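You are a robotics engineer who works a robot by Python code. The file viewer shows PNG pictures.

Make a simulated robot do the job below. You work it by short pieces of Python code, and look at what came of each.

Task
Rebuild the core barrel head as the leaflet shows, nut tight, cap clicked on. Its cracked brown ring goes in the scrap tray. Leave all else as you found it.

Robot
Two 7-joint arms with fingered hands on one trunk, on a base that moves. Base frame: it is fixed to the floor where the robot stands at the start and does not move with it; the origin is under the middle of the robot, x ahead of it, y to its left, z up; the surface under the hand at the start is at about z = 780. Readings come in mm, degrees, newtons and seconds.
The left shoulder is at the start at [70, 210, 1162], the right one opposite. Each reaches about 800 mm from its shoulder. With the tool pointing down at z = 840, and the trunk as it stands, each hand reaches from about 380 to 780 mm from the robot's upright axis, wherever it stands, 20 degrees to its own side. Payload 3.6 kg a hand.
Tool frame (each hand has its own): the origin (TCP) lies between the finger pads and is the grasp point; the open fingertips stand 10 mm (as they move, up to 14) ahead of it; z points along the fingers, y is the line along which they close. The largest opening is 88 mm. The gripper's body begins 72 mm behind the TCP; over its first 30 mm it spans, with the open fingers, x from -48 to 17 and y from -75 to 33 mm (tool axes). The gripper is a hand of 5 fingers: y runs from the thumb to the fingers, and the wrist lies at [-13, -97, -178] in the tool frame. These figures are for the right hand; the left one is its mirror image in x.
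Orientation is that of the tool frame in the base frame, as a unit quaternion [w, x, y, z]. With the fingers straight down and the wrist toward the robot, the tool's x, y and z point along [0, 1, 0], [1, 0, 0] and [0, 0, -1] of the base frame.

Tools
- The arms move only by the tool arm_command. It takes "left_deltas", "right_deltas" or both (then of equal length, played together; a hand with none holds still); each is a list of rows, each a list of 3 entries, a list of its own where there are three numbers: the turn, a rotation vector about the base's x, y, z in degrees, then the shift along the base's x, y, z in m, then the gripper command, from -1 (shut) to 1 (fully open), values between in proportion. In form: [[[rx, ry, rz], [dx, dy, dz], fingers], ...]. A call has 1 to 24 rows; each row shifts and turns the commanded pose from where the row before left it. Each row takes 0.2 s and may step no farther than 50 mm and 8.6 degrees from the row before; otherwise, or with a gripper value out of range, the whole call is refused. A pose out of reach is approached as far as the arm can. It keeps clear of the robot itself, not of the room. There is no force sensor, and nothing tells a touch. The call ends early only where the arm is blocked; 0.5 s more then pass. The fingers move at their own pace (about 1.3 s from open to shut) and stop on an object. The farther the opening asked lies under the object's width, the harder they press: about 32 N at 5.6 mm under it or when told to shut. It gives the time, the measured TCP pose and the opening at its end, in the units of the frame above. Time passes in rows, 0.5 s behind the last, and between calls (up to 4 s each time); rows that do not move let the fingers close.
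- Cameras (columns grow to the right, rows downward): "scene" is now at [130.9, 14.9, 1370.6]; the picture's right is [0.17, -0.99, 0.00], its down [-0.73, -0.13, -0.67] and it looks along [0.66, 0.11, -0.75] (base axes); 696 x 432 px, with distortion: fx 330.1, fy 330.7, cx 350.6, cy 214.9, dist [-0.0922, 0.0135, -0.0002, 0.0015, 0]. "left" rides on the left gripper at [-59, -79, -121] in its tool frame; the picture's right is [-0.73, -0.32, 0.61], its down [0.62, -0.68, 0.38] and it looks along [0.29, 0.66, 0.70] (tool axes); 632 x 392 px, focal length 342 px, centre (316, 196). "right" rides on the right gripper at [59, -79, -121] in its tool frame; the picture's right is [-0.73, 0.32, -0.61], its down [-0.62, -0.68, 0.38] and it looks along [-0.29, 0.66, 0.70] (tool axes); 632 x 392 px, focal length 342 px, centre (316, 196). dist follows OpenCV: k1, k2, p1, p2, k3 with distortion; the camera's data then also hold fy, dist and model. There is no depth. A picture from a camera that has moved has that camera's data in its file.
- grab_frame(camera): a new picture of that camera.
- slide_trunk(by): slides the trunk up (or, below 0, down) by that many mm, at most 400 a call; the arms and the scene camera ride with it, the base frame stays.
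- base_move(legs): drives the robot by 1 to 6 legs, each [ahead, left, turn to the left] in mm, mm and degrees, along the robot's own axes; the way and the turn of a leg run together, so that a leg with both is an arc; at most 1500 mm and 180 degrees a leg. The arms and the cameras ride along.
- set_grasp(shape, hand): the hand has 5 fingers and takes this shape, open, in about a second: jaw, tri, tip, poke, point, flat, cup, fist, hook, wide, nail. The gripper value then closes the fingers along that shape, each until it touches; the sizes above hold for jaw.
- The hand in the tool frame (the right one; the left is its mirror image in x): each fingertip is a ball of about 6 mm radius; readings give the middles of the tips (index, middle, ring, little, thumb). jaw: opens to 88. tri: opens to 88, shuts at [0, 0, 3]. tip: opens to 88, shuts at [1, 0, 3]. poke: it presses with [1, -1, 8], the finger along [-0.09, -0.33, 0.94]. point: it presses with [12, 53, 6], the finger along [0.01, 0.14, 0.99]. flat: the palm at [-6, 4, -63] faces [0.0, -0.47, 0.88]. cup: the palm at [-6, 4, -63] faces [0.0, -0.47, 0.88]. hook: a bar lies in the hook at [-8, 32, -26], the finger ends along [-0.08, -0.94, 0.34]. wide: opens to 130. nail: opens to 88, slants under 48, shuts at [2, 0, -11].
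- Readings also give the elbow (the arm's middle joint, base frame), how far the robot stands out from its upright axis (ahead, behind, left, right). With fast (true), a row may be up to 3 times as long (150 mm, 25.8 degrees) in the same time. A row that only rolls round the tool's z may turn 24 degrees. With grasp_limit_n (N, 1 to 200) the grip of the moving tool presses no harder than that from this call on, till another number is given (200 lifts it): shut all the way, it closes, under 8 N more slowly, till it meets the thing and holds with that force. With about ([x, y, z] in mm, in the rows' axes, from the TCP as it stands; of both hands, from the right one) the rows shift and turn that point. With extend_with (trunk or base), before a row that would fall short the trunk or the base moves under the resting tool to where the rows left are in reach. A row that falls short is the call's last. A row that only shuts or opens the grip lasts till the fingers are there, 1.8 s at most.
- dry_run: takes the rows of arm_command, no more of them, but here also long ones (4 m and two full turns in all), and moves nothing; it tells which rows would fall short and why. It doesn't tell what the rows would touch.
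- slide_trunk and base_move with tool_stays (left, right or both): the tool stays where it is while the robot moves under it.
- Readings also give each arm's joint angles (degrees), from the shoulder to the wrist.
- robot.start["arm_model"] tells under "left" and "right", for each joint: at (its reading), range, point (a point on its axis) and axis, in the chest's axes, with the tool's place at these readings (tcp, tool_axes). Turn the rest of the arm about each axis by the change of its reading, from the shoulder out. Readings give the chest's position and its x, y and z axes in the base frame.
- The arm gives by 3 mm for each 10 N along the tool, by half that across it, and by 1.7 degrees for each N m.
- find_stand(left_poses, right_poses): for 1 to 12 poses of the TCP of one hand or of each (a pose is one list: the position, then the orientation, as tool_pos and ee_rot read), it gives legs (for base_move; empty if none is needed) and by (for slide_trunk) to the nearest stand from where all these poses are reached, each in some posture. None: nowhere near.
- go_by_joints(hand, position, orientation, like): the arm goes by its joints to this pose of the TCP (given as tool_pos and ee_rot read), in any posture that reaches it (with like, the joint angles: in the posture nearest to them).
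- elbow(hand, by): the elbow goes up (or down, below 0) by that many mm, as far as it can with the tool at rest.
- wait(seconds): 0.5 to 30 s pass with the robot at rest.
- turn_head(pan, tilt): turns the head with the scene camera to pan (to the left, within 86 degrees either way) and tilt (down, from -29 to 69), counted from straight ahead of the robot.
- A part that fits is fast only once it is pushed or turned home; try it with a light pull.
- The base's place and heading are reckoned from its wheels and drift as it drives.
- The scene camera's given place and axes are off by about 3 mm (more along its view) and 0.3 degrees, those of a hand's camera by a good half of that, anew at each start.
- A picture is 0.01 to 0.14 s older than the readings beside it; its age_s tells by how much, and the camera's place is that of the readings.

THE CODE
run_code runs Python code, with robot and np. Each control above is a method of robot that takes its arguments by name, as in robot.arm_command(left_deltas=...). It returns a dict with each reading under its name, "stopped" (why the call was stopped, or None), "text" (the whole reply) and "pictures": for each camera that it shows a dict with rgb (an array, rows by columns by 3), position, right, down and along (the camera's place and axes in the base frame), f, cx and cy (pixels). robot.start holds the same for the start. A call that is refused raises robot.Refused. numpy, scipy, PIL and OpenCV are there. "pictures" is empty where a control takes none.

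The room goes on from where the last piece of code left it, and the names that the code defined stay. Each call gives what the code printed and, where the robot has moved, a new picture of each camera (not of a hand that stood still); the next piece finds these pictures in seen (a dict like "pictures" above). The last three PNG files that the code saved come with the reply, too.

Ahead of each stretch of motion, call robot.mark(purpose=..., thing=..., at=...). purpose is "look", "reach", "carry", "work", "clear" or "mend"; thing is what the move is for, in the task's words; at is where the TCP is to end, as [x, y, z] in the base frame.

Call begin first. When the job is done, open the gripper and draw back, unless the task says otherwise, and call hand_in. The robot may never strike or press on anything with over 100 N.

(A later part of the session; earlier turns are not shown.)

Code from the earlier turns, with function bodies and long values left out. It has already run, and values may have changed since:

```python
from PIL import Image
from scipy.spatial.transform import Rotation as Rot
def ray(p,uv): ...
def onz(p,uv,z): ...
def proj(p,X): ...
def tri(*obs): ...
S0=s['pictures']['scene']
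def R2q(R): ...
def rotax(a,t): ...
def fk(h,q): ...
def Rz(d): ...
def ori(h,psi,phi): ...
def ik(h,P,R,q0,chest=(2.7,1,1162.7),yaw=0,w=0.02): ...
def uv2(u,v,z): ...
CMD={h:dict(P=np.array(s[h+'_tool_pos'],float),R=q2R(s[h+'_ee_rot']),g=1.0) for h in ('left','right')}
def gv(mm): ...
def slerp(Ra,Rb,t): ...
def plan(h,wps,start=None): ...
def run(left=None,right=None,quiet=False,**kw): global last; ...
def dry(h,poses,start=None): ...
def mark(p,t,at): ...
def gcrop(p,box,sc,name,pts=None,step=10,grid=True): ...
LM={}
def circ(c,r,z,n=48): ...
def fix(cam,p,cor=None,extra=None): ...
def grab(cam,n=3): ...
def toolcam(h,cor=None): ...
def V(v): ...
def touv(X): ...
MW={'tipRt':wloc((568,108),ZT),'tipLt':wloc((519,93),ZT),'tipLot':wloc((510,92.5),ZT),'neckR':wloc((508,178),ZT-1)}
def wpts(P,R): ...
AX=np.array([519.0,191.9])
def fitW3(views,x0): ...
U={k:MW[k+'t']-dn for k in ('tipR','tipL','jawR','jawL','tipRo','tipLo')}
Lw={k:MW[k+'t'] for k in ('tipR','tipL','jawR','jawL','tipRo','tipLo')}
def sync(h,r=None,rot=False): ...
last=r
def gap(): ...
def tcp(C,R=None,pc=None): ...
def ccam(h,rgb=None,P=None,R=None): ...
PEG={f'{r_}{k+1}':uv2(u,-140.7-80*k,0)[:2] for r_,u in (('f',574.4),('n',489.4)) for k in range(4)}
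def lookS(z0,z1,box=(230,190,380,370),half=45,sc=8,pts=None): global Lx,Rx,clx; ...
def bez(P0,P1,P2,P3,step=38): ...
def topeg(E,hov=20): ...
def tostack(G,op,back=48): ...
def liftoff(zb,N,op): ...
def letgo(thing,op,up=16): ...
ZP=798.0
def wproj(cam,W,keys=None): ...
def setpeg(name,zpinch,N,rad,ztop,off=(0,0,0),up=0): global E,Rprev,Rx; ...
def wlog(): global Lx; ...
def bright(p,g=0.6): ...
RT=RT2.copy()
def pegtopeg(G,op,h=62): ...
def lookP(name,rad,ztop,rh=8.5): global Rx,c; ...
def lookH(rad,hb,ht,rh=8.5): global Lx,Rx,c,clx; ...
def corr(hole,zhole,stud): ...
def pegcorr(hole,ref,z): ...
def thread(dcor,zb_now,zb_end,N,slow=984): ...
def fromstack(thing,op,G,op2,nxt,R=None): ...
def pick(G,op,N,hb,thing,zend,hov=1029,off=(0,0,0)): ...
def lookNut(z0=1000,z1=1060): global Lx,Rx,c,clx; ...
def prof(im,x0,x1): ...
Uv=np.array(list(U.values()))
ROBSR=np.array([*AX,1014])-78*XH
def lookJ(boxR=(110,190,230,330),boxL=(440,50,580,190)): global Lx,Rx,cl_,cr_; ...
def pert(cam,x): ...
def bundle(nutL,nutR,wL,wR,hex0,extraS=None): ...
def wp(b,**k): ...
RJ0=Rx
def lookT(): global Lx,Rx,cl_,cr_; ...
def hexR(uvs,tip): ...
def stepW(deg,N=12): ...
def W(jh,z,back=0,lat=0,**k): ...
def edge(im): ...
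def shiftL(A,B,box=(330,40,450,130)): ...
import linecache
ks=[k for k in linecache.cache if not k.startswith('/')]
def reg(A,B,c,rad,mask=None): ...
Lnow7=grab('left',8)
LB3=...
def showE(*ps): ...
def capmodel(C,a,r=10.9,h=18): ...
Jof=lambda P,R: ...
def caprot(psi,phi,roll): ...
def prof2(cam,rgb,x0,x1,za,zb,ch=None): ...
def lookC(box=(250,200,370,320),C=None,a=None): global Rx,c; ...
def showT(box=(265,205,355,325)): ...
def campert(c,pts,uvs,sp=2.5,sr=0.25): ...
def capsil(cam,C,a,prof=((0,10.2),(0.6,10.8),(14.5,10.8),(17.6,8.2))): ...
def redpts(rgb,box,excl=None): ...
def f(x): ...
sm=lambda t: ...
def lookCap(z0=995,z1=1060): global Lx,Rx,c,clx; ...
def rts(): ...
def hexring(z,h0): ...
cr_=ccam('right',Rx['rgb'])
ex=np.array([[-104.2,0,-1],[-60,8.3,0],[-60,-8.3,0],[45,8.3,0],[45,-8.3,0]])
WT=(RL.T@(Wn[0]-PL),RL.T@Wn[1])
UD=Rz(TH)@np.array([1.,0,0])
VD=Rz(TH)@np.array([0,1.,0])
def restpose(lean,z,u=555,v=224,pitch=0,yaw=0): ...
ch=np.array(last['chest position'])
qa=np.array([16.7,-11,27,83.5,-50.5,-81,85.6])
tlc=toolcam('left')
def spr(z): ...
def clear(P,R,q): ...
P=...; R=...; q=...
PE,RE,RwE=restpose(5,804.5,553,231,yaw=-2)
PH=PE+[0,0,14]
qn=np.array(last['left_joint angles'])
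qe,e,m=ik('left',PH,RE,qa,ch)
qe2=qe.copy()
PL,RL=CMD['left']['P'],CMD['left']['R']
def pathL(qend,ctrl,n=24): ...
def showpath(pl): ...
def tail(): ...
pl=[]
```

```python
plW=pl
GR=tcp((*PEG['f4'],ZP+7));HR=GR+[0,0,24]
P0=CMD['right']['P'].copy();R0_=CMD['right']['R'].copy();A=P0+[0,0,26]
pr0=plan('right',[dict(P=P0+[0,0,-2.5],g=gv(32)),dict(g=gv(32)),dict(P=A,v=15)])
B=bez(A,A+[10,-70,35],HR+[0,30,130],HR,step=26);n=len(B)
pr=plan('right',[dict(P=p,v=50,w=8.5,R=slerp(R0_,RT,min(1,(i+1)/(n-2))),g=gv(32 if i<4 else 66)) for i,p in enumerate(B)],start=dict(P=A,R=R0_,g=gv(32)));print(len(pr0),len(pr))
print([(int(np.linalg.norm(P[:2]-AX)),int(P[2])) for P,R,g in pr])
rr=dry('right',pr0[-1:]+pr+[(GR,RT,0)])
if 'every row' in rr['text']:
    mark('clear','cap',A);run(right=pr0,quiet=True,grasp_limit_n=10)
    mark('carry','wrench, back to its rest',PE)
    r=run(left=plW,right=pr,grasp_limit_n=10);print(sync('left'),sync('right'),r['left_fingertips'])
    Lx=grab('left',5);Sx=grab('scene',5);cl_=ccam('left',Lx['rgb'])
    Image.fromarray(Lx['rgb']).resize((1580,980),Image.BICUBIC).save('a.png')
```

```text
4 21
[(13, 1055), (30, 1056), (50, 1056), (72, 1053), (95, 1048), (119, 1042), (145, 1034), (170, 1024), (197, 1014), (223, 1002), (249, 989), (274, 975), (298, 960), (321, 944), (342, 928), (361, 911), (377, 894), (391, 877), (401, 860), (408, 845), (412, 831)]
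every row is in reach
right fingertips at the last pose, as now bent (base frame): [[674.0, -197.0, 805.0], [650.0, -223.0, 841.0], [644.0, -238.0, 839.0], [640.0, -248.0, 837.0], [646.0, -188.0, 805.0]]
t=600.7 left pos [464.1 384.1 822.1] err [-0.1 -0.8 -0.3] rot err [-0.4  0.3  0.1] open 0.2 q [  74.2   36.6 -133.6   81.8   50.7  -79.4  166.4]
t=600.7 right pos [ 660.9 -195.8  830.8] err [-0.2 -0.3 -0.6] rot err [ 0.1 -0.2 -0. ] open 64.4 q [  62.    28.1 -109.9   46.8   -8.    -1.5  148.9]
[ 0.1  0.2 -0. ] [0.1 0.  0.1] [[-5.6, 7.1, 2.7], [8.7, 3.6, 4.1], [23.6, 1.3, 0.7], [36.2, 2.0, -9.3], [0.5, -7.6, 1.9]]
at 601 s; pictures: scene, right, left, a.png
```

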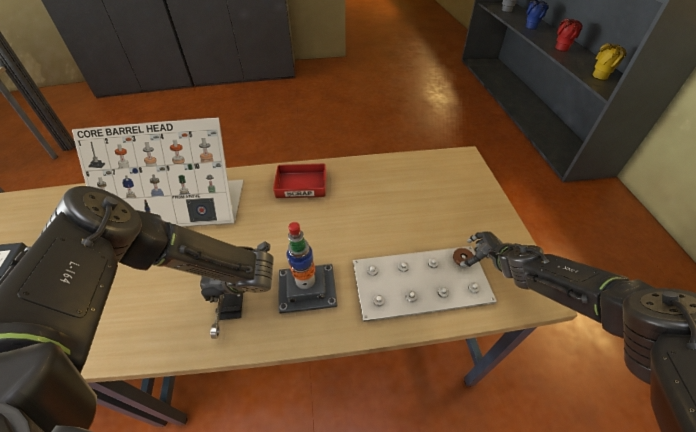

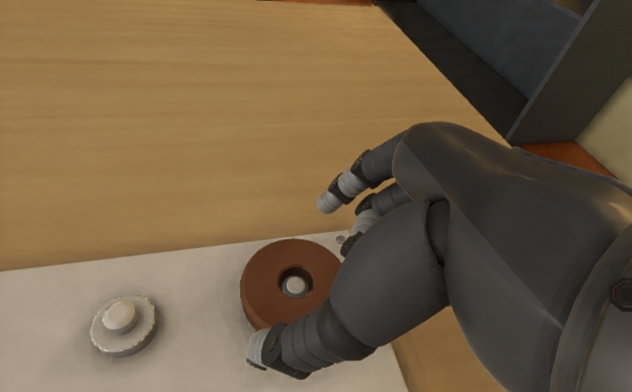

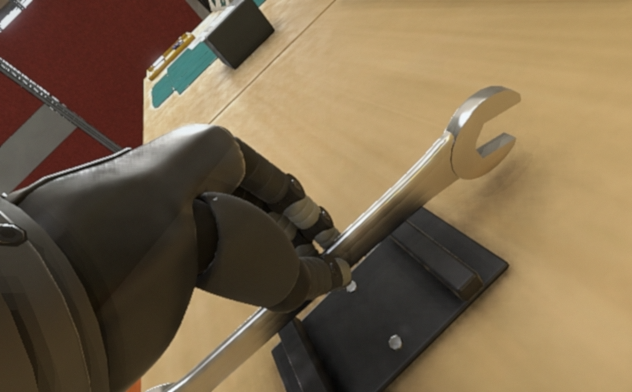

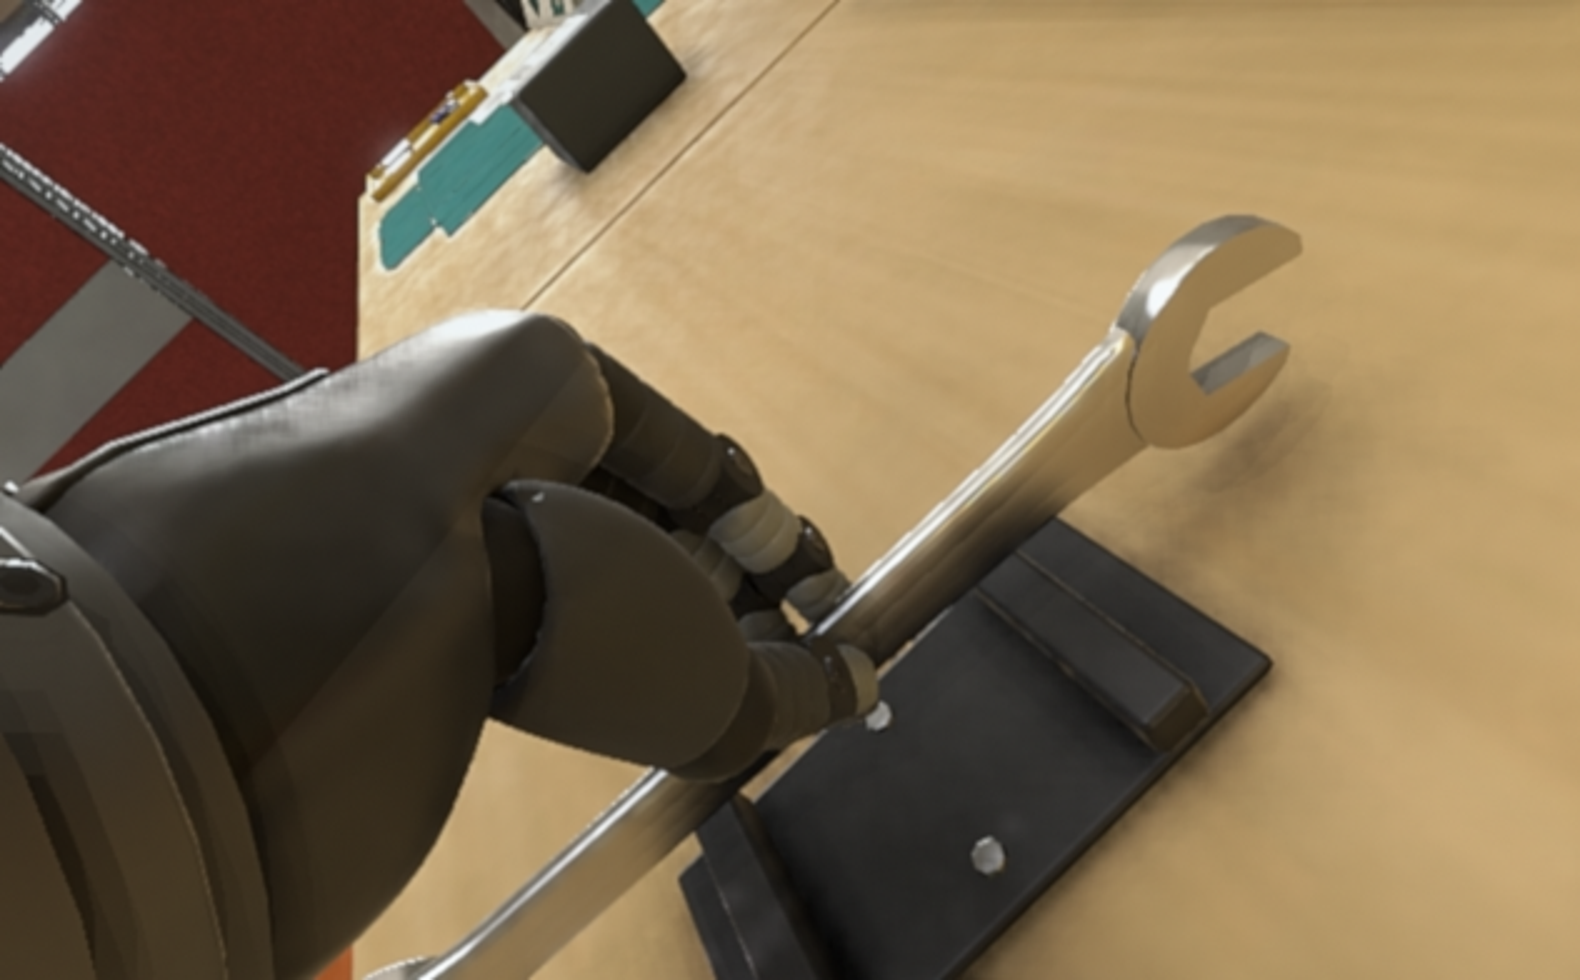

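```python
PL,RL=CMD['left']['P'],CMD['left']['R'];W0=(PL+RL@WT[0],RL@WT[1]);cs_=fix('scene',Sx)
gcrop(Lx,(435,70,535,190),8,'d.png',[proj(cl_,W0[0]+Uv@W0[1].T)],step=5)
gcrop(Sx,(190,265,260,345),11,'e.png',[proj(cs_,W0[0]+ex@W0[1].T)],step=5)
lmr=np.array([LM['scrL'],LM['scrR'],LM['restBR']])
gcrop(Lx,(130,190,520,392),4,'f.png',[proj(cl_,lmr),proj(cl_,W0[0]+ex@W0[1].T)],step=10)
```

```text
at 601 s; pictures: d.png, e.png, f.png
```

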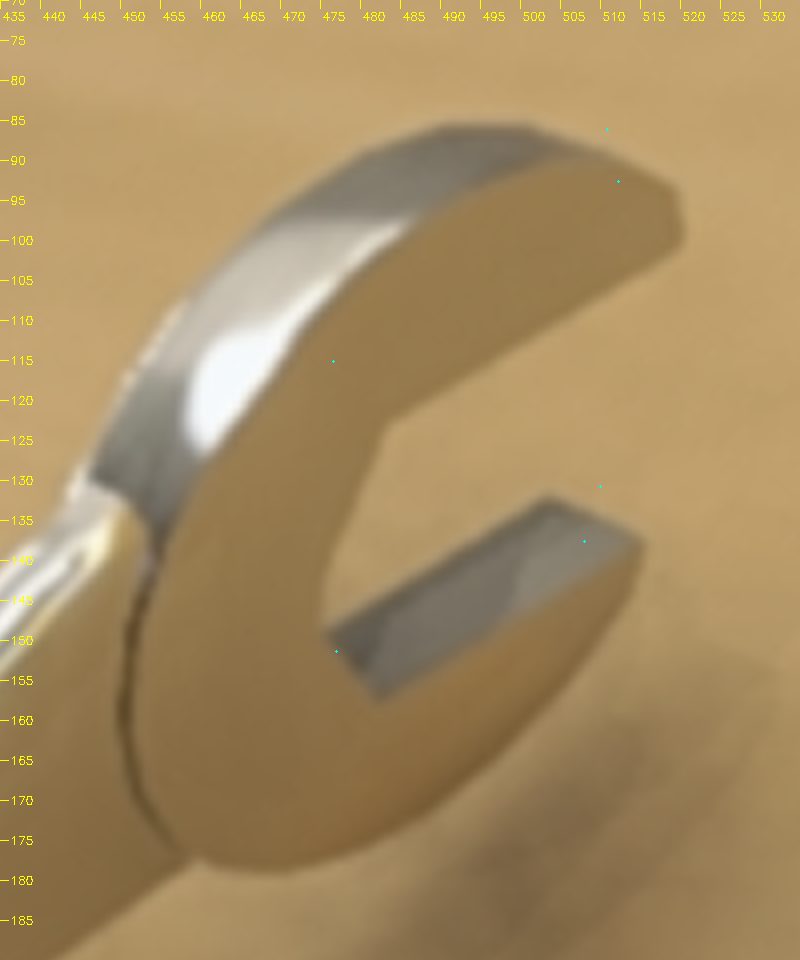

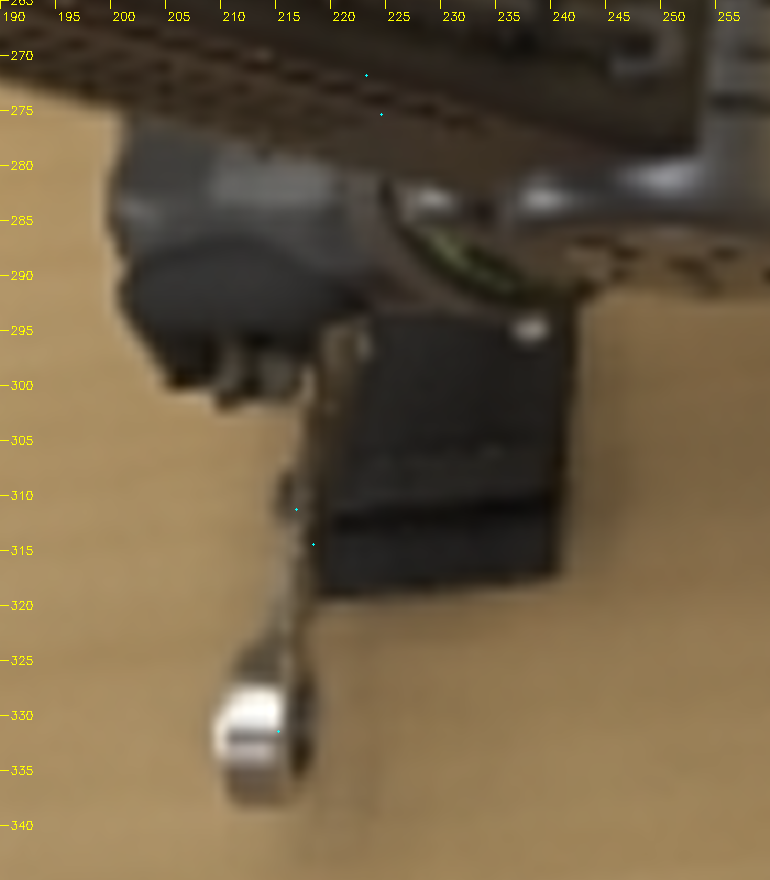

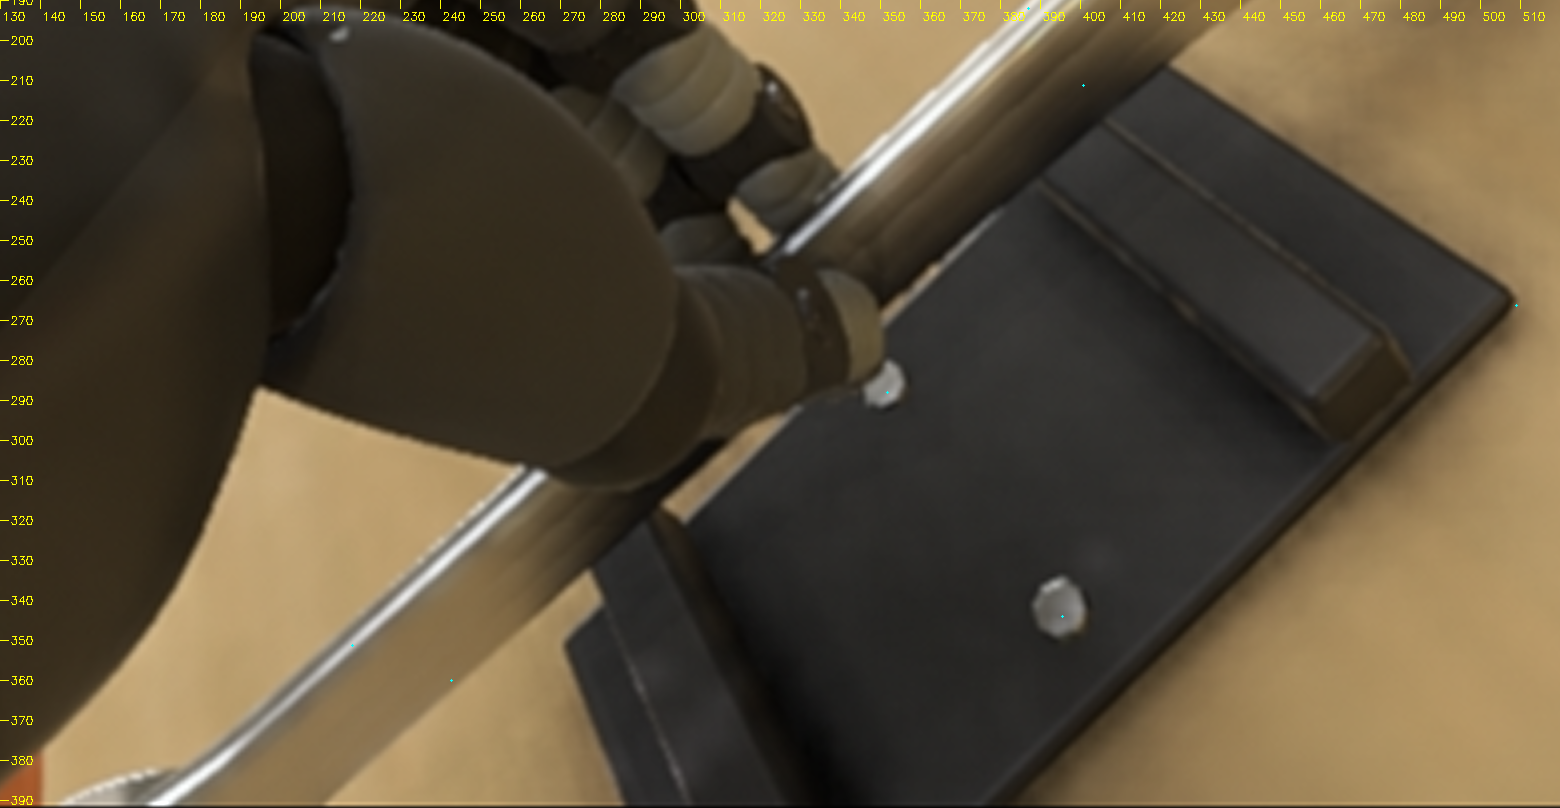

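```python
obsL=[(U['tipR'],(520.3,100.7)),(U['jawR'],(483.5,122.8)),(U['tipL'],(515.5,137.8)),(U['jawL'],(482.5,157.5)),(Lw['tipL'],(504,131.7)),(Lw['jawL'],(475.5,149.3)),(MW['neckRm'],(446.5,130.3))]
Wn=fitW3([(cl_,obsL,[((-80,-8.3,-0.5),(30,-8.3,-0.5),[(329,250),(263,308),(172,389)])],1),(cs_,[((-104.2,0,-1),(214,331))],[],0.5)],W0)
WT=(RL.T@(Wn[0]-PL),RL.T@Wn[1]);print('origin',np.array(touv(Wn[0])),'x',np.array([Wn[1][:,0]@UD,Wn[1][:,0]@VD,Wn[1][2,0]]).round(3).tolist(),'lean',np.degrees(np.arcsin(Wn[1][2,2])))
print('tips in wrench frame\n',(np.array(last['left_fingertips'])-WT[0])@WT[1])
hp=np.array([onz(cl_,u,0)*0+ (lambda o,d:o+d*((Wn[0]-3.7*Wn[1][:,2]-o)@Wn[1][:,2])/(d@Wn[1][:,2]))(*ray(cl_,u)) for u in [(460,178),(468,179.2),(480,176),(492,169),(505,155),(430,196),(380,240),(330,291.5),(212,392)]]);print(((hp-Wn[0])@Wn[1])[:,:2])
for u in [(459,289),(473.5,273)]: print([np.array(touv(onz(cl_,u,z))) for z in (793,795,797)])
print(touv(onz(cl_,(465,301),783)),touv(onz(cl_,(483,286),783)))
```

```text
res [-0.5 -0.6 -0.2 -1.2  0.6 -0.4 -0.2 -0.6  0.2  0.5 -4.2  1.7  2.1  1.2 -0.4 -0.3  0.6 -0.6  0.2] sd [1.  3.3 3.  1.5 0.7 0.9]
origin [554.4 233.5 815.3] x [0.997, -0.071, -0.015] lean 5.190515081872271
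tips in wrench frame
 [[ 10.3  -6.4   3.9]
 [ -4.   -2.4   3.5]
 [-19.4  -3.3   4. ]
 [-33.2 -11.3   6.3]
 [  1.5  -4.5  -9.3]]
[[ 75.9  11. ]
 [ 79.4  16. ]
 [ 85.8  20.6]
 [ 93.   22.8]
 [101.9  21. ]
 [ 58.8   6.2]
 [ 27.3   6.5]
 [ -7.7  11.2]
 [-85.1   9.8]]
[array([589.4, 192.5, 793. ]), array([589.1, 191.4, 795. ]), array([588.9, 190.3, 797. ])]
[array([598.4, 193. , 793. ]), array([598.1, 191.9, 795. ]), array([597.7, 190.7, 797. ])]
[588.2 192.3 783. ] [598.2 191.4 783. ]
at 601 s; pictures: none, as the robot has not moved
```

```python
Pn=CMD['left']['P']+[0,0,-14.5]+1.0*UD
pl=plan('left',[dict(P=Pn+[0,0,6],v=9),dict(P=Pn,v=3)]);rr=dry('left',pl)
mark('carry','wrench, back to its rest',Pn)
r=run(left=pl,grasp_limit_n=8);print(sync('left'),r['left_fingertips'])
Lp=Lx;Lx=grab('left',4);Sx=grab('scene',5)
Image.fromarray(np.hstack([gcrop(p,(150,60,550,392),2.3,None,step=20) for p in (Lp,Lx)])).save('d.png');gcrop(Sx,(190,265,260,345),9,'e.png',step=5)
```

```text
every row is in reach
left fingertips at the last pose, as now bent (base frame): [[470.0, 392.0, 807.0], [457.0, 390.0, 804.0], [442.0, 387.0, 805.0], [428.0, 384.0, 814.0], [466.0, 379.0, 804.0]]
t=601.7 left pos [464.9 384.4 810.5] err [-0.3 -1.   2.6] rot err [-0.4  0.2  0.1] open 0.2 q [  72.    35.4 -133.    78.7   50.4  -78.2  166.2]
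[ 0.2 -0.6  0.3] [[-4.7, 7.2, 4.5], [8.7, 3.6, 4.1], [24.2, 2.1, -0.3], [36.2, 2.0, -9.3], [-1.1, -6.0, 3.0]]
at 602 s; pictures: scene, left, d.png, e.png
```

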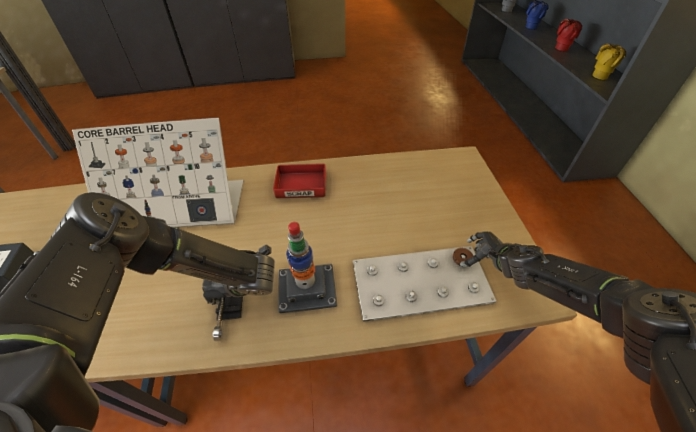

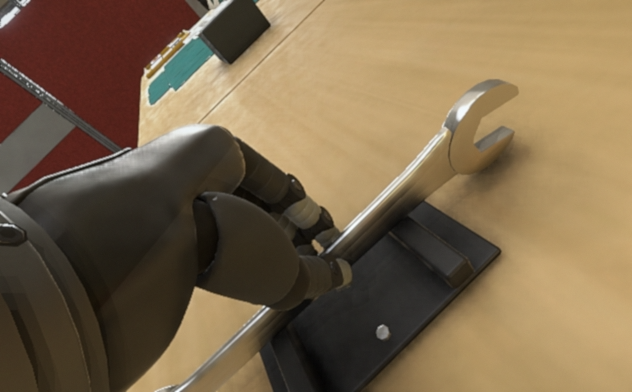

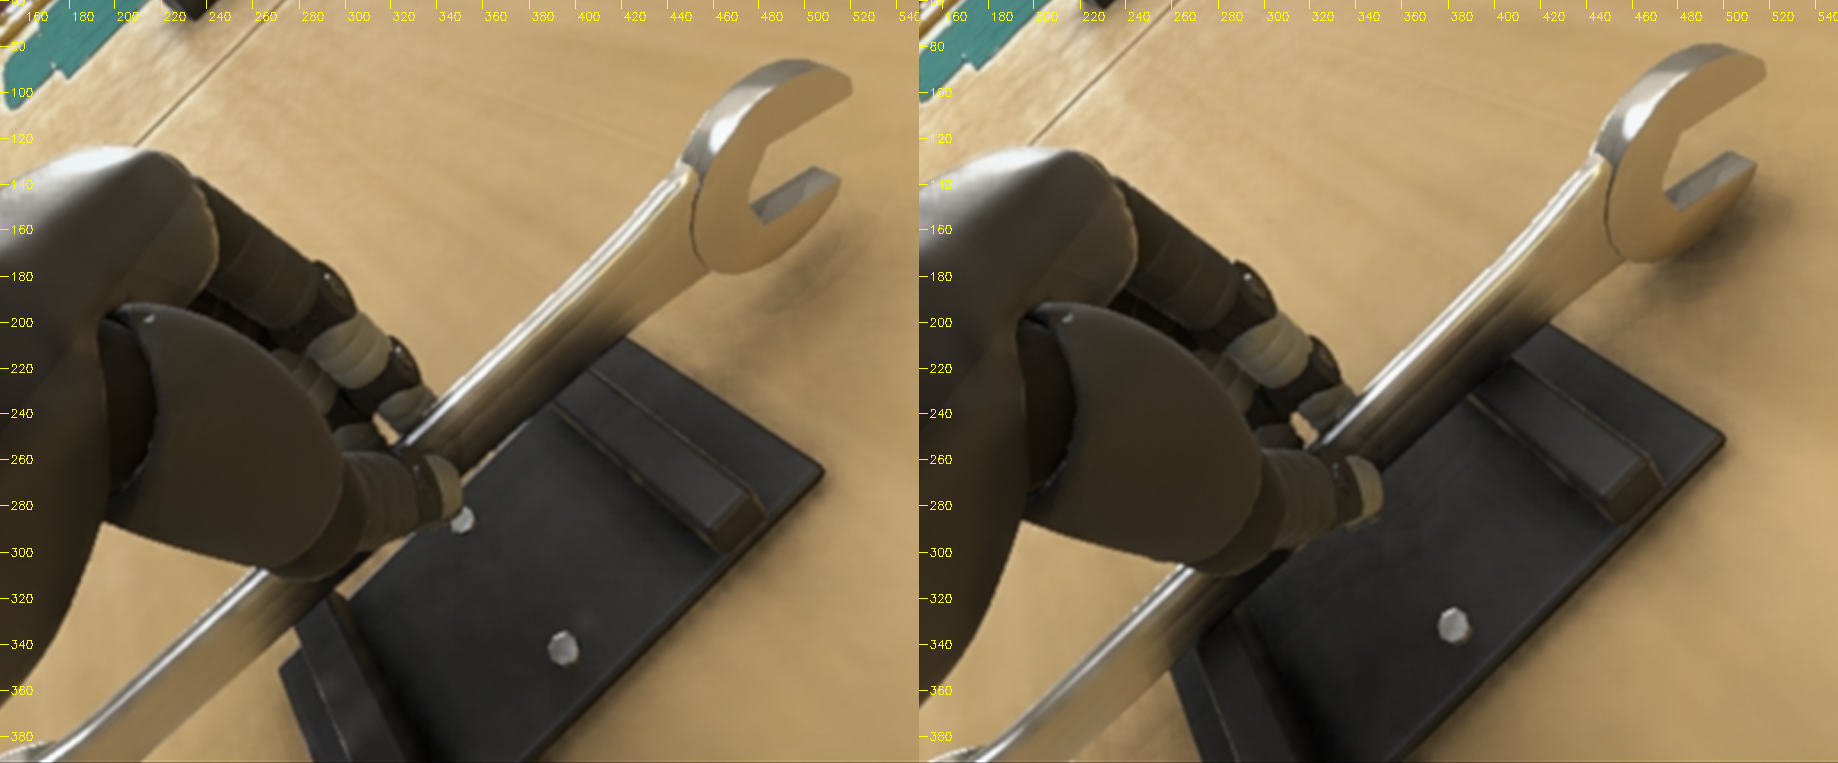

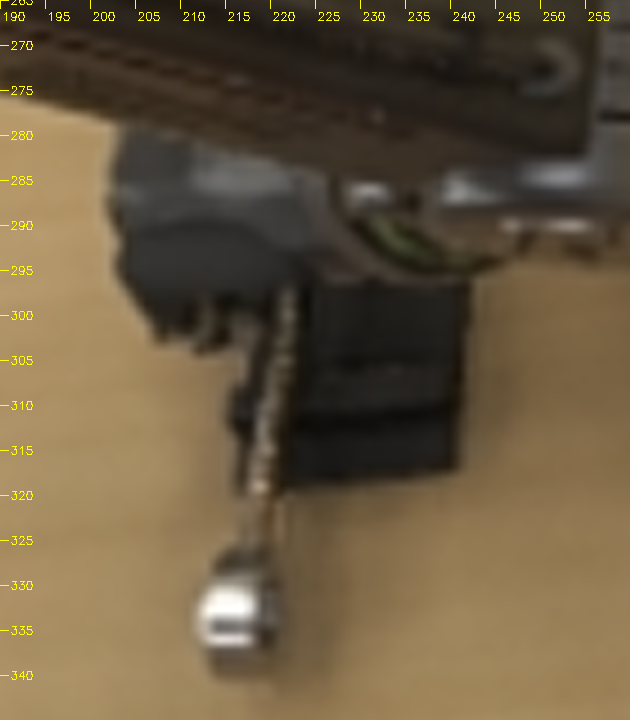

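```python
P0=CMD['left']['P'].copy();R0_=CMD['left']['R'].copy();pcl=np.array([0,0,3.])
def wl_(dv,dz,un,op):
    R=rotax(UD,np.radians(-un))@R0_;return (P0+R0_@pcl-dv*VD+[0,0,dz]-R@pcl,R,op)
pl=[wl_(3,1.2,0,-1)]+[wl_(3+4.4*k,2+0.6*k,1.9*k,gv(4+6.4*k)) for k in range(1,6)]
q=np.array(last['left_joint angles'])
for P,R,g in pl: q,e,m=ik('left',P,R,q,ch);print(clear(P,R,q),round(m),end='; ')
rr=dry('left',pl+[wl_(25,60,12,0)])
if 'every row' in rr['text']:
    mark('clear','wrench, on its rest',pl[-1][0])
    r=run(left=pl,grasp_limit_n=4);print(sync('left'),r['left_fingertips'])
    Lx=grab('left',4);Sx=grab('scene',5)
    gcrop(Lx,(120,40,580,392),3,'d.png',step=20);gcrop(Sx,(190,245,270,345),9,'e.png',step=5)
```

```text
([32, 34, 23], array([492., 110., 961.])) 2; ([33, 35, 23], array([492., 110., 966.])) 2; ([35, 37, 23], array([492., 111., 970.])) 3; ([36, 38, 23], array([492., 112., 974.])) 3; ([38, 40, 23], array([492., 113., 978.])) 4; ([41, 43, 23], array([492., 115., 982.])) 4; every row is in reach
left fingertips at the last pose, as now bent (base frame): [[478.0, 369.0, 865.0], [464.0, 365.0, 862.0], [450.0, 363.0, 864.0], [435.0, 362.0, 872.0], [474.0, 355.0, 865.0]]
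t=604.2 left pos [472.1 359.9 811.2] err [-0.6 -1.5 -2. ] rot err [-0.1 -0.1  0.1] open 35.1 q [  73.2   39.  -129.8   83.3   49.4  -72.8  167.4]
[-0.2  0.6 -0.6] [[-4.6, 23.3, 3.6], [9.1, 24.7, 3.7], [22.6, 22.7, 0.8], [35.8, 25.0, -10.7], [-0.2, -25.1, 2.0]]
at 604 s; pictures: scene, left, d.png, e.png
```

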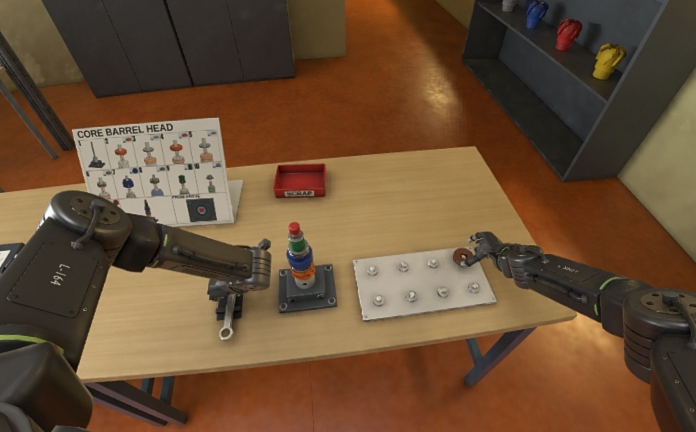

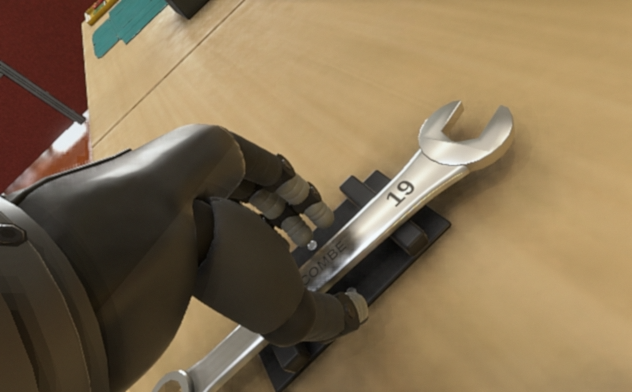

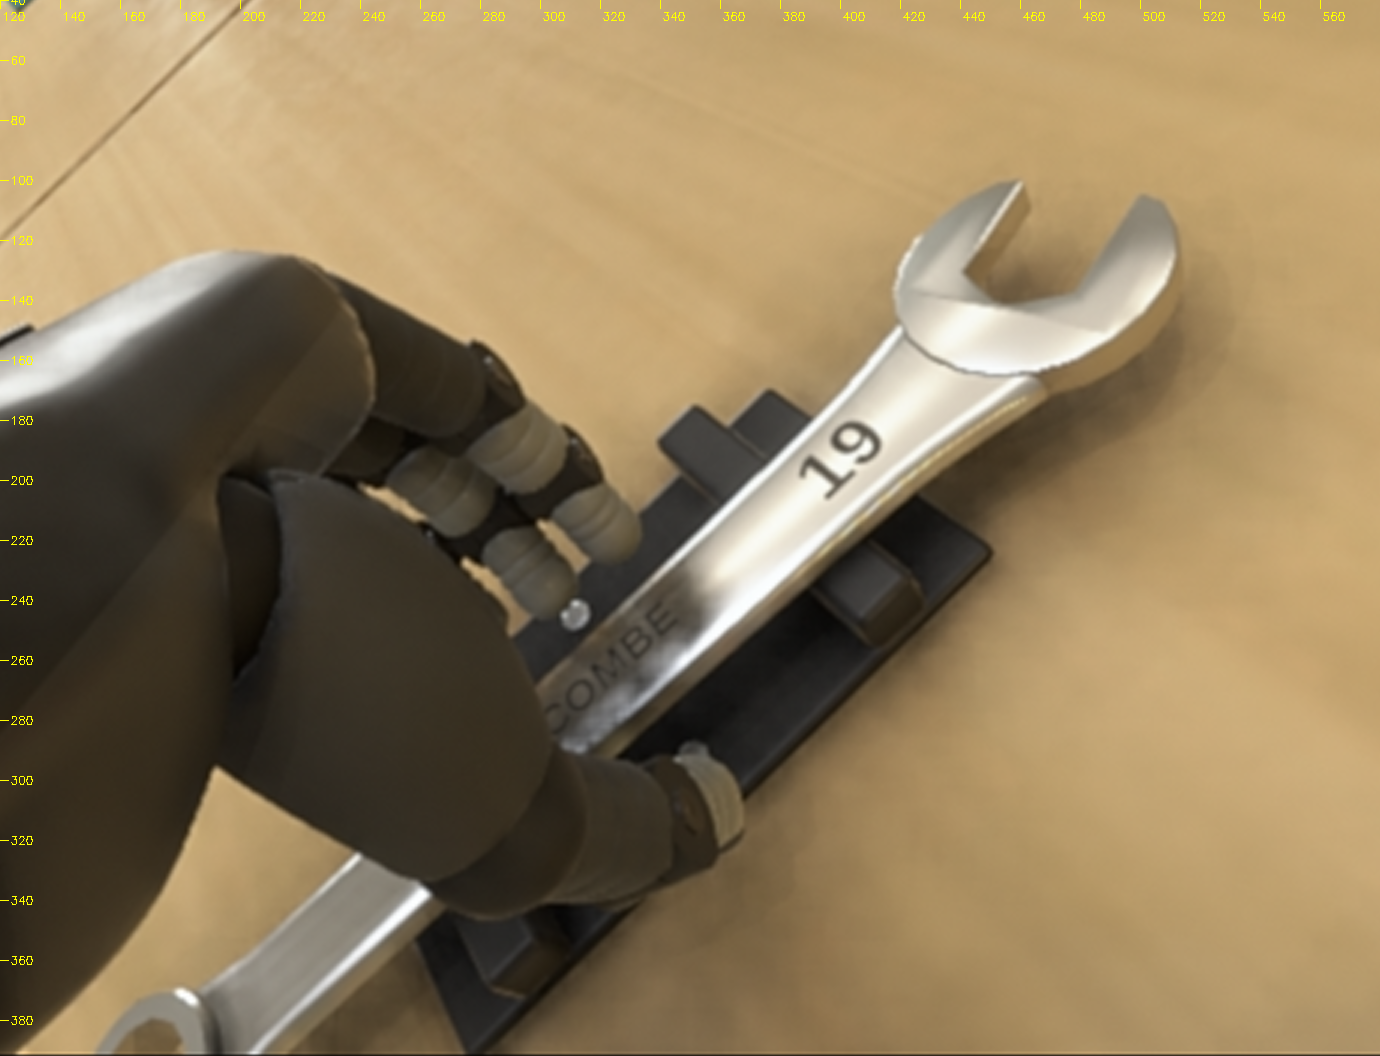

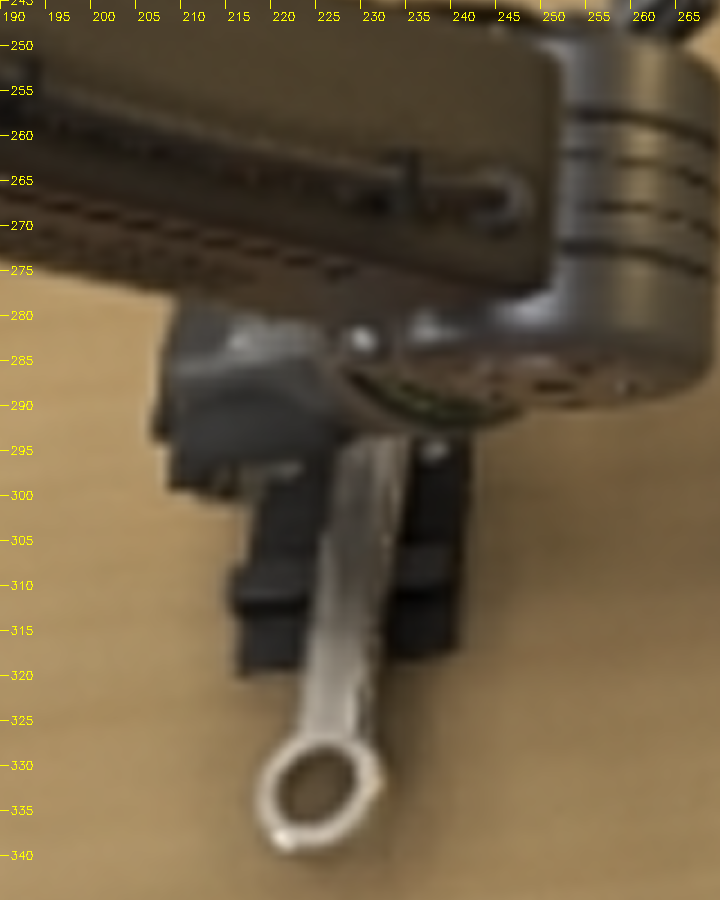

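```python
print({k:last[k] for k in ('stands out','robot x, y, heading','chest position','trunk travel left (down, up)','head pan, tilt')})
Sx=grab('scene',8);cs_=fix('scene',Sx);gcrop(Sx,(265,152,340,207),14,'d.png',step=5)
Rx=grab('right',5);c=ccam('right',Rx['rgb'])
gcrop(Rx,(220,190,390,385),5,'e.png',[proj(c,circ(PEG['f4'],8.5,ZP+14,24)),proj(c,circ(PEG['f4'],25,ZP+14))])
for nm,cam in (('RJ0',RJ0),):
    gcrop(cam,(125,75,265,165),9,'f.png',step=10)
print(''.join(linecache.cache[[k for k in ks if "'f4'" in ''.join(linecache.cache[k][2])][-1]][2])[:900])
```

```text
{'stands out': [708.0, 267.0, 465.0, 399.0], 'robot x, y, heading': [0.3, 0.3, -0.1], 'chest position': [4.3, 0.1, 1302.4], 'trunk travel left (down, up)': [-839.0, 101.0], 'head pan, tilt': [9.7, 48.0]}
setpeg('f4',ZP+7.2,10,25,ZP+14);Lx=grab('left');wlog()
at 604 s; pictures: d.png, e.png, f.png
```

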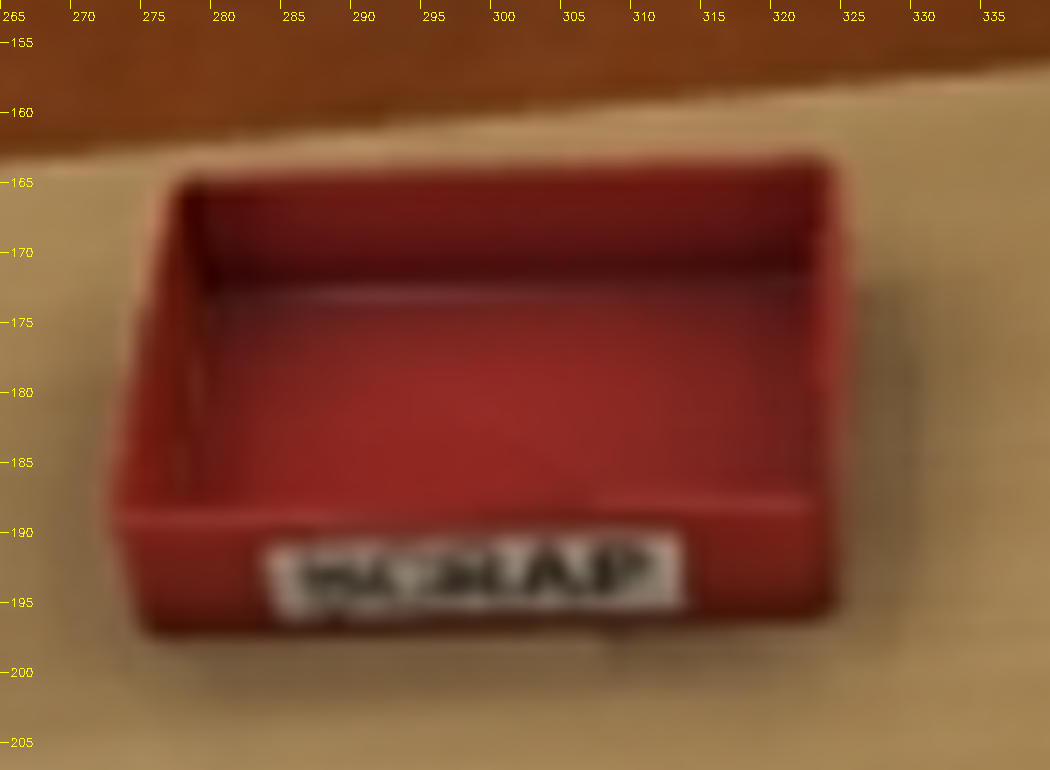

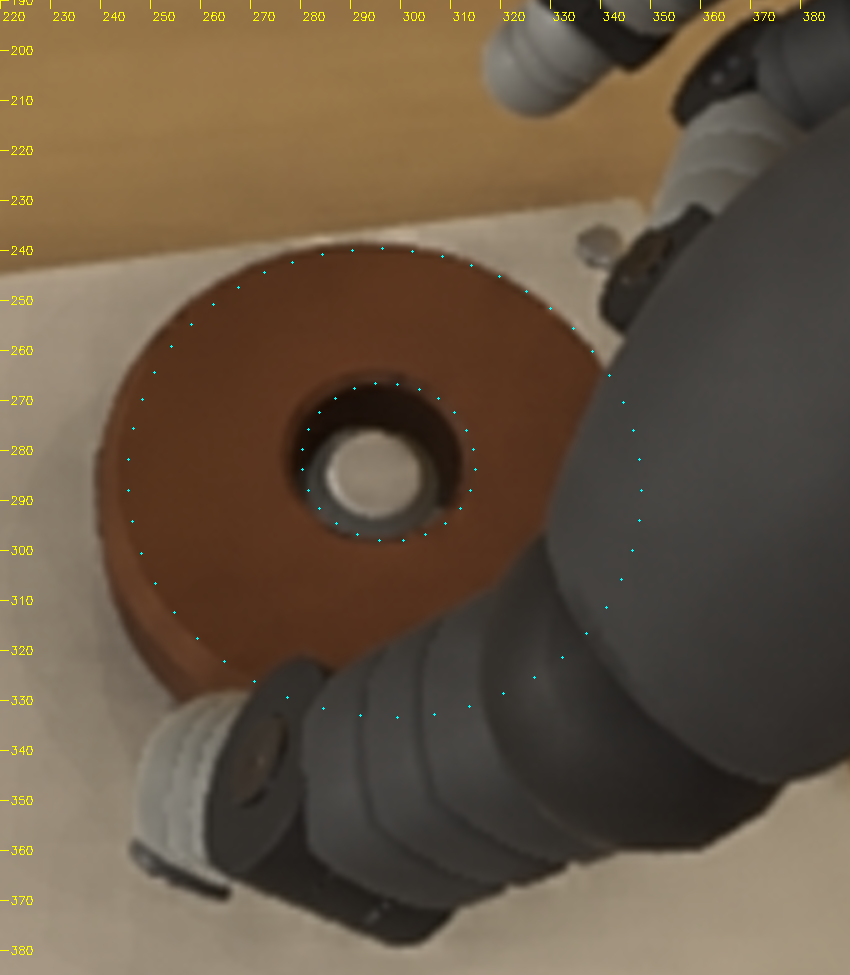

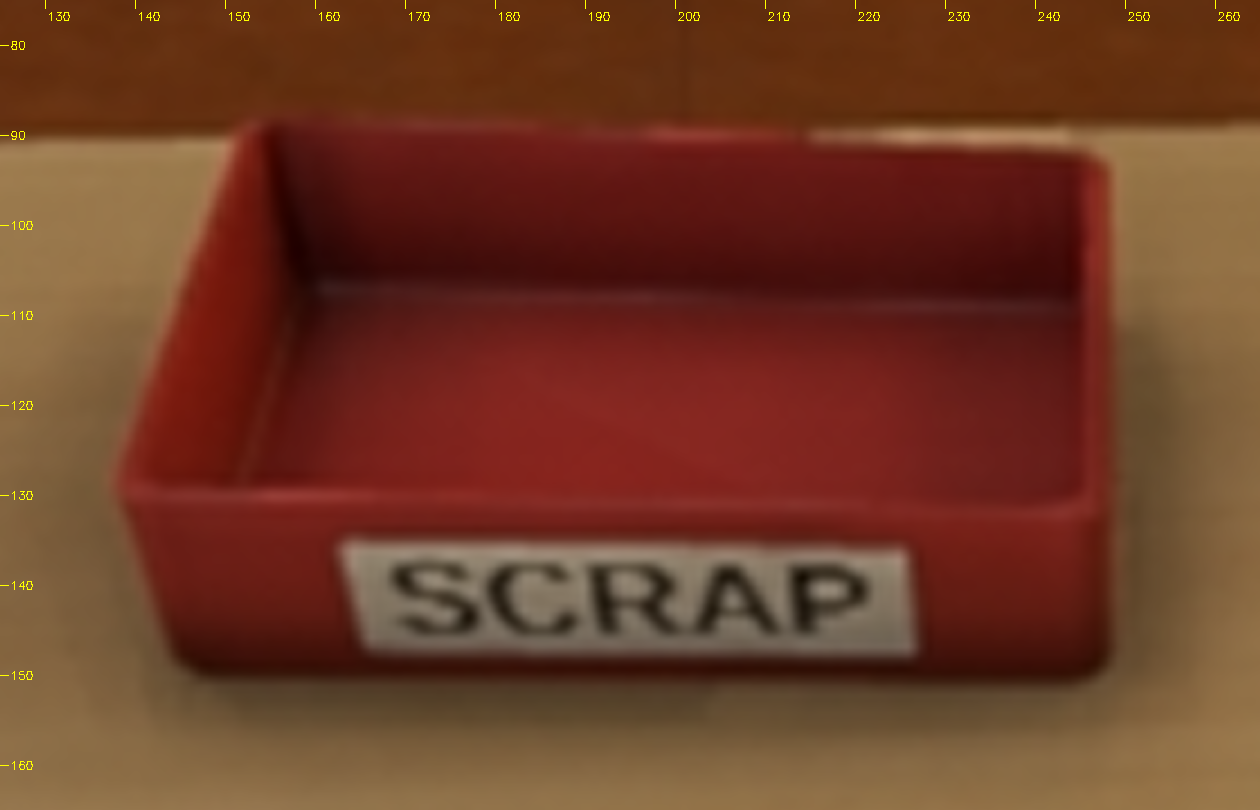

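```python
crj=dict(cr_);crj=ccam('right',RJ0['rgb'],P=ROBSR,R=RT)
TR={}
for nm,us,ur in (('FL',(273,188.7),(138,129.3)),('FR',(325.3,187.5),(248.3,131.5)),('BL',(277.3,164.3),(152,88)),('BR',(324.7,162.7),(248,91.7)),('FLb',(275,197.5),(144.5,150)),('FRb',(325,196.5),(248.5,151))):
    X,e=tri((cs_,us),(crj,ur));TR[nm]=X;print(nm,X,np.array(touv(X)),e,'on z',np.array(touv(onz(crj,ur,821 if len(nm)==2 else 780.6))))
def spdist(h,P,R,q,chw,yaw):
    pts=fk(h,q)[2]@Rz(yaw).T+chw;segs=[pts[3]+(pts[5]-pts[3])*t for t in np.linspace(0,1,12)]+[pts[0]+(pts[3]-pts[0])*t for t in np.linspace(0,1,6)]+[pts[5]+(P-pts[5])*t for t in np.linspace(0,1,6)]
    return int(min(np.hypot(np.hypot(*(X[:2]-AX)),max(0,X[2]-1029)) for X in segs)),pts[3].round(0)
TGT=np.array(uv2(915,45,792.))
res=[]
for bu in (100,150,200):
  for bv in (0,100):
    for yaw in (30,45,60):
      for dzc in (0,-70,-140):
        chw=np.array([*np.array(uv2(bu,bv,0))[:2],0])+Rz(yaw)@[3,1,1302+dzc];bb=None
        for psi in (105,125,145):
          for phi in (10,):
            R=ori('right',psi,phi);q,e,m=ik('right',TGT,R,np.array([50,15,-90,40,0,10,90.]),chw,yaw)
            sc=m if e<1.5 else -e
            if bb is None or sc>bb[0]: bb=(round(sc),psi,phi,q.round(0),spdist('right',TGT,R,q,chw,yaw))
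        if bb[0]>0: print(bu,bv,yaw,dzc,bb)
```

```text
FL [819.  373.5 811.5] [892.8 114.6 811.5] [1.4, 1.4] on z [878.4 112.1 821. ]
FR [863.3 218.3 799.9] [889.2 -46.8 799.9] [1.6, 1.6] on z [862.3 -42.9 821. ]
BL [936.8 398.8 808.8] [1012.8  103.9  808.8] [1.8, 1.8] on z [990.7 101.5 821. ]
BR [978.7 243.8 801.9] [1007.1  -56.6  801.9] [0.2, 0.2] on z [975.1 -53.9 821. ]
FLb [823.  376.  768.2] [897.3 115.8 768.2] [1.4, 1.4] on z [880.7 112.7 780.6]
FRb [861.4 219.8 761. ] [887.8 -44.7 761. ] [0.2, 0.2] on z [864.7 -42.6 780.6]
100 0 60 -70 (22, 105, 10, array([ 61.,  39., -94.,  24.,  79., -25.,  49.]), (125, array([ 572.,   93., 1105.])))
100 0 60 -140 (46, 105, 10, array([ 68.,  52., -94.,  49.,  63., -35.,  65.]), (164, array([ 605.,   42., 1083.])))
100 100 45 -140 (28, 105, 10, array([ 66.,  35., -77.,  30.,  69., -35.,  35.]), (98, array([ 546.,   94., 1058.])))
100 100 60 -70 (34, 105, 10, array([  60.,   54., -101.,   36.,   89.,  -18.,   44.]), (122, array([ 570.,  117., 1124.])))
100 100 60 -140 (9, 125, 10, array([  81.,   60., -129.,   44.,  -31.,   20.,  163.]), (131, array([ 588.,   99., 1116.])))
150 0 45 -70 (26, 105, 10, array([ 64.,  23., -95.,  28.,  62., -29.,  61.]), (151, array([ 594.,   65., 1101.])))
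150 0 45 -140 (36, 105, 10, array([ 64.,  34., -78.,  50.,  46., -45.,  65.]), (183, array([ 620.,   16., 1049.])))
150 0 60 0 (30, 105, 10, array([ 47.,  39., -77.,  32.,  48., -23.,  69.]), (160, array([ 606.,   81., 1134.])))
150 0 60 -70 (48, 105, 10, array([ 56.,  53., -88.,  57.,  45., -33.,  83.]), (194, array([ 645.,   36., 1119.])))
150 0 60 -140 (42, 105, 10, array([  73.,   61., -102.,   70.,   50.,  -39.,   86.]), (195, array([ 663.,   16., 1104.])))
150 100 30 -140 (27, 105, 10, array([ 68.,  17., -81.,  29.,  62., -37.,  40.]), (112, array([ 555.,   80., 1055.])))
150 100 45 -70 (43, 105, 10, array([ 55.,  40., -75.,  45.,  52., -32.,  55.]), (143, array([ 586.,   67., 1092.])))
150 100 45 -140 (46, 105, 10, array([  73.,   49., -101.,   60.,   59.,  -34.,   68.]), (162, array([ 612.,   42., 1091.])))
150 100 60 0 (39, 105, 10, array([ 39.,  52., -72.,  41.,  53., -18.,  64.]), (150, array([ 596.,  105., 1145.])))
150 100 60 -70 (54, 105, 10, array([ 47.,  65., -81.,  62.,  48., -27.,  76.]), (170, array([ 620.,   64., 1130.])))
150 100 60 -140 (28, 145, 10, array([  69.,   70., -104.,   55.,  -41.,   28.,  144.]), (147, array([ 633.,   61., 1109.])))
200 0 30 -70 (13, 105, 10, array([ 63.,  -0., -87.,  15.,  57., -30.,  52.]), (134, array([ 578.,   76., 1094.])))
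200 0 30 -140 (35, 105, 10, array([ 67.,  14., -85.,  46.,  45., -46.,  66.]), (188, array([ 626.,   11., 1049.])))
200 0 45 0 (32, 105, 10, array([ 54.,  24., -88.,  34.,  40., -28.,  78.]), (178, array([ 626.,   60., 1131.])))
200 0 45 -70 (39, 105, 10, array([ 58.,  35., -84.,  58.,  36., -42.,  81.]), (207, array([ 660.,   12., 1093.])))
200 0 45 -140 (30, 105, 10, array([ 63.,  42., -83.,  71.,  39., -51.,  80.]), (209, array([ 677.,  -13., 1055.])))
200 0 60 0 (51, 125, 10, array([ 44.,  51., -81.,  53.,  50., -16.,  59.]), (228, array([ 676.,   37., 1150.])))
200 0 60 -70 (57, 125, 10, array([ 54.,  62., -89.,  70.,  47., -24.,  68.]), (224, array([ 700.,    7., 1132.])))
200 0 60 -140 (33, 105, 10, array([ 62.,  67., -89.,  85.,  39., -48.,  93.]), (198, array([ 708.,   -7., 1094.])))
200 100 30 -70 (42, 105, 10, array([ 64.,  23., -96.,  44.,  53., -31.,  65.]), (159, array([ 603.,   57., 1103.])))
200 100 30 -140 (35, 105, 10, array([ 63.,  31., -79.,  60.,  45., -46.,  61.]), (169, array([ 612.,   19., 1043.])))
200 100 45 0 (46, 105, 10, array([ 45.,  39., -74.,  48.,  36., -27.,  71.]), (168, array([ 614.,   68., 1128.])))
200 100 45 -70 (44, 105, 10, array([ 52.,  50., -80.,  67.,  38., -37.,  76.]), (182, array([ 638.,   29., 1102.])))
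200 100 45 -140 (42, 105, 10, array([  75.,   56., -105.,   78.,   46.,  -39.,   85.]), (170, array([ 661.,   18., 1104.])))
200 100 60 0 (56, 105, 10, array([ 33.,  61., -73.,  63.,  27., -25.,  95.]), (196, array([ 651.,   71., 1161.])))
200 100 60 -70 (52, 125, 10, array([ 53.,  73., -95.,  73.,  57., -13.,  60.]), (190, array([ 672.,   49., 1158.])))
200 100 60 -140 (41, 105, 10, array([ 40.,  79., -69.,  90.,  40., -40.,  86.]), (159, array([ 667.,   15., 1105.])))
at 604 s; pictures: none, as the robot has not moved
```

```python
for u in [(183,422),(468,385),(148,405),(165,402)]: print(u,np.array(touv(onz(cs_,u,0))))
for u in [(103,385),(520,333),(170,380)]: print(u,np.array(touv(onz(cs_,u,740))))
def planedist(cam,uv):
    o,d=ray(cam,uv);n=np.array([d[1],-d[0]])/np.hypot(*d[:2]);t=-(o[:2]@d[:2])/(d[:2]@d[:2]);return round(float(o[:2]@n)),int(o[2]+t*d[2])
Image.fromarray(np.hstack([Lnow7['rgb'],LB3['rgb']])).resize((1896,588)).save('d.png')
for u in [(290,345),(310,390),(352,283),(447,390),(400,338)]: print(u,planedist(Lnow7,u))
Image.fromarray(np.hstack([np.clip(S0['rgb']*1.5,0,255).astype(np.uint8),np.clip(Sx['rgb']*1.5,0,255).astype(np.uint8)])).resize((1948,604)).save('e.png')
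R=ori('right',110,15);r_=robot.find_stand(right_poses=[[*TGT.tolist(),*np.array(R2q(R)).tolist()]]);print(r_['text'])
```

```text
(183, 422) [434.1 634.7   0. ]
(468, 385) [ 424.8 -573.9   -0. ]
(148, 405) [513.6 799.8   0. ]
(165, 402) [519.8 726.1   0. ]
(103, 385) [379.7 515.5 740. ]
(520, 333) [ 376.  -476.7  740. ]
(170, 380) [378.  356.2 740. ]
(290, 345) (142, 654)
(310, 390) (150, 759)
(352, 283) (-44, 618)
(447, 390) (-41, 901)
(400, 338) (-41, 786)
legs: [[300.0, 300.0, 0.0]]
by: -200.0
at 604 s; pictures: scene, d.png, e.png
```

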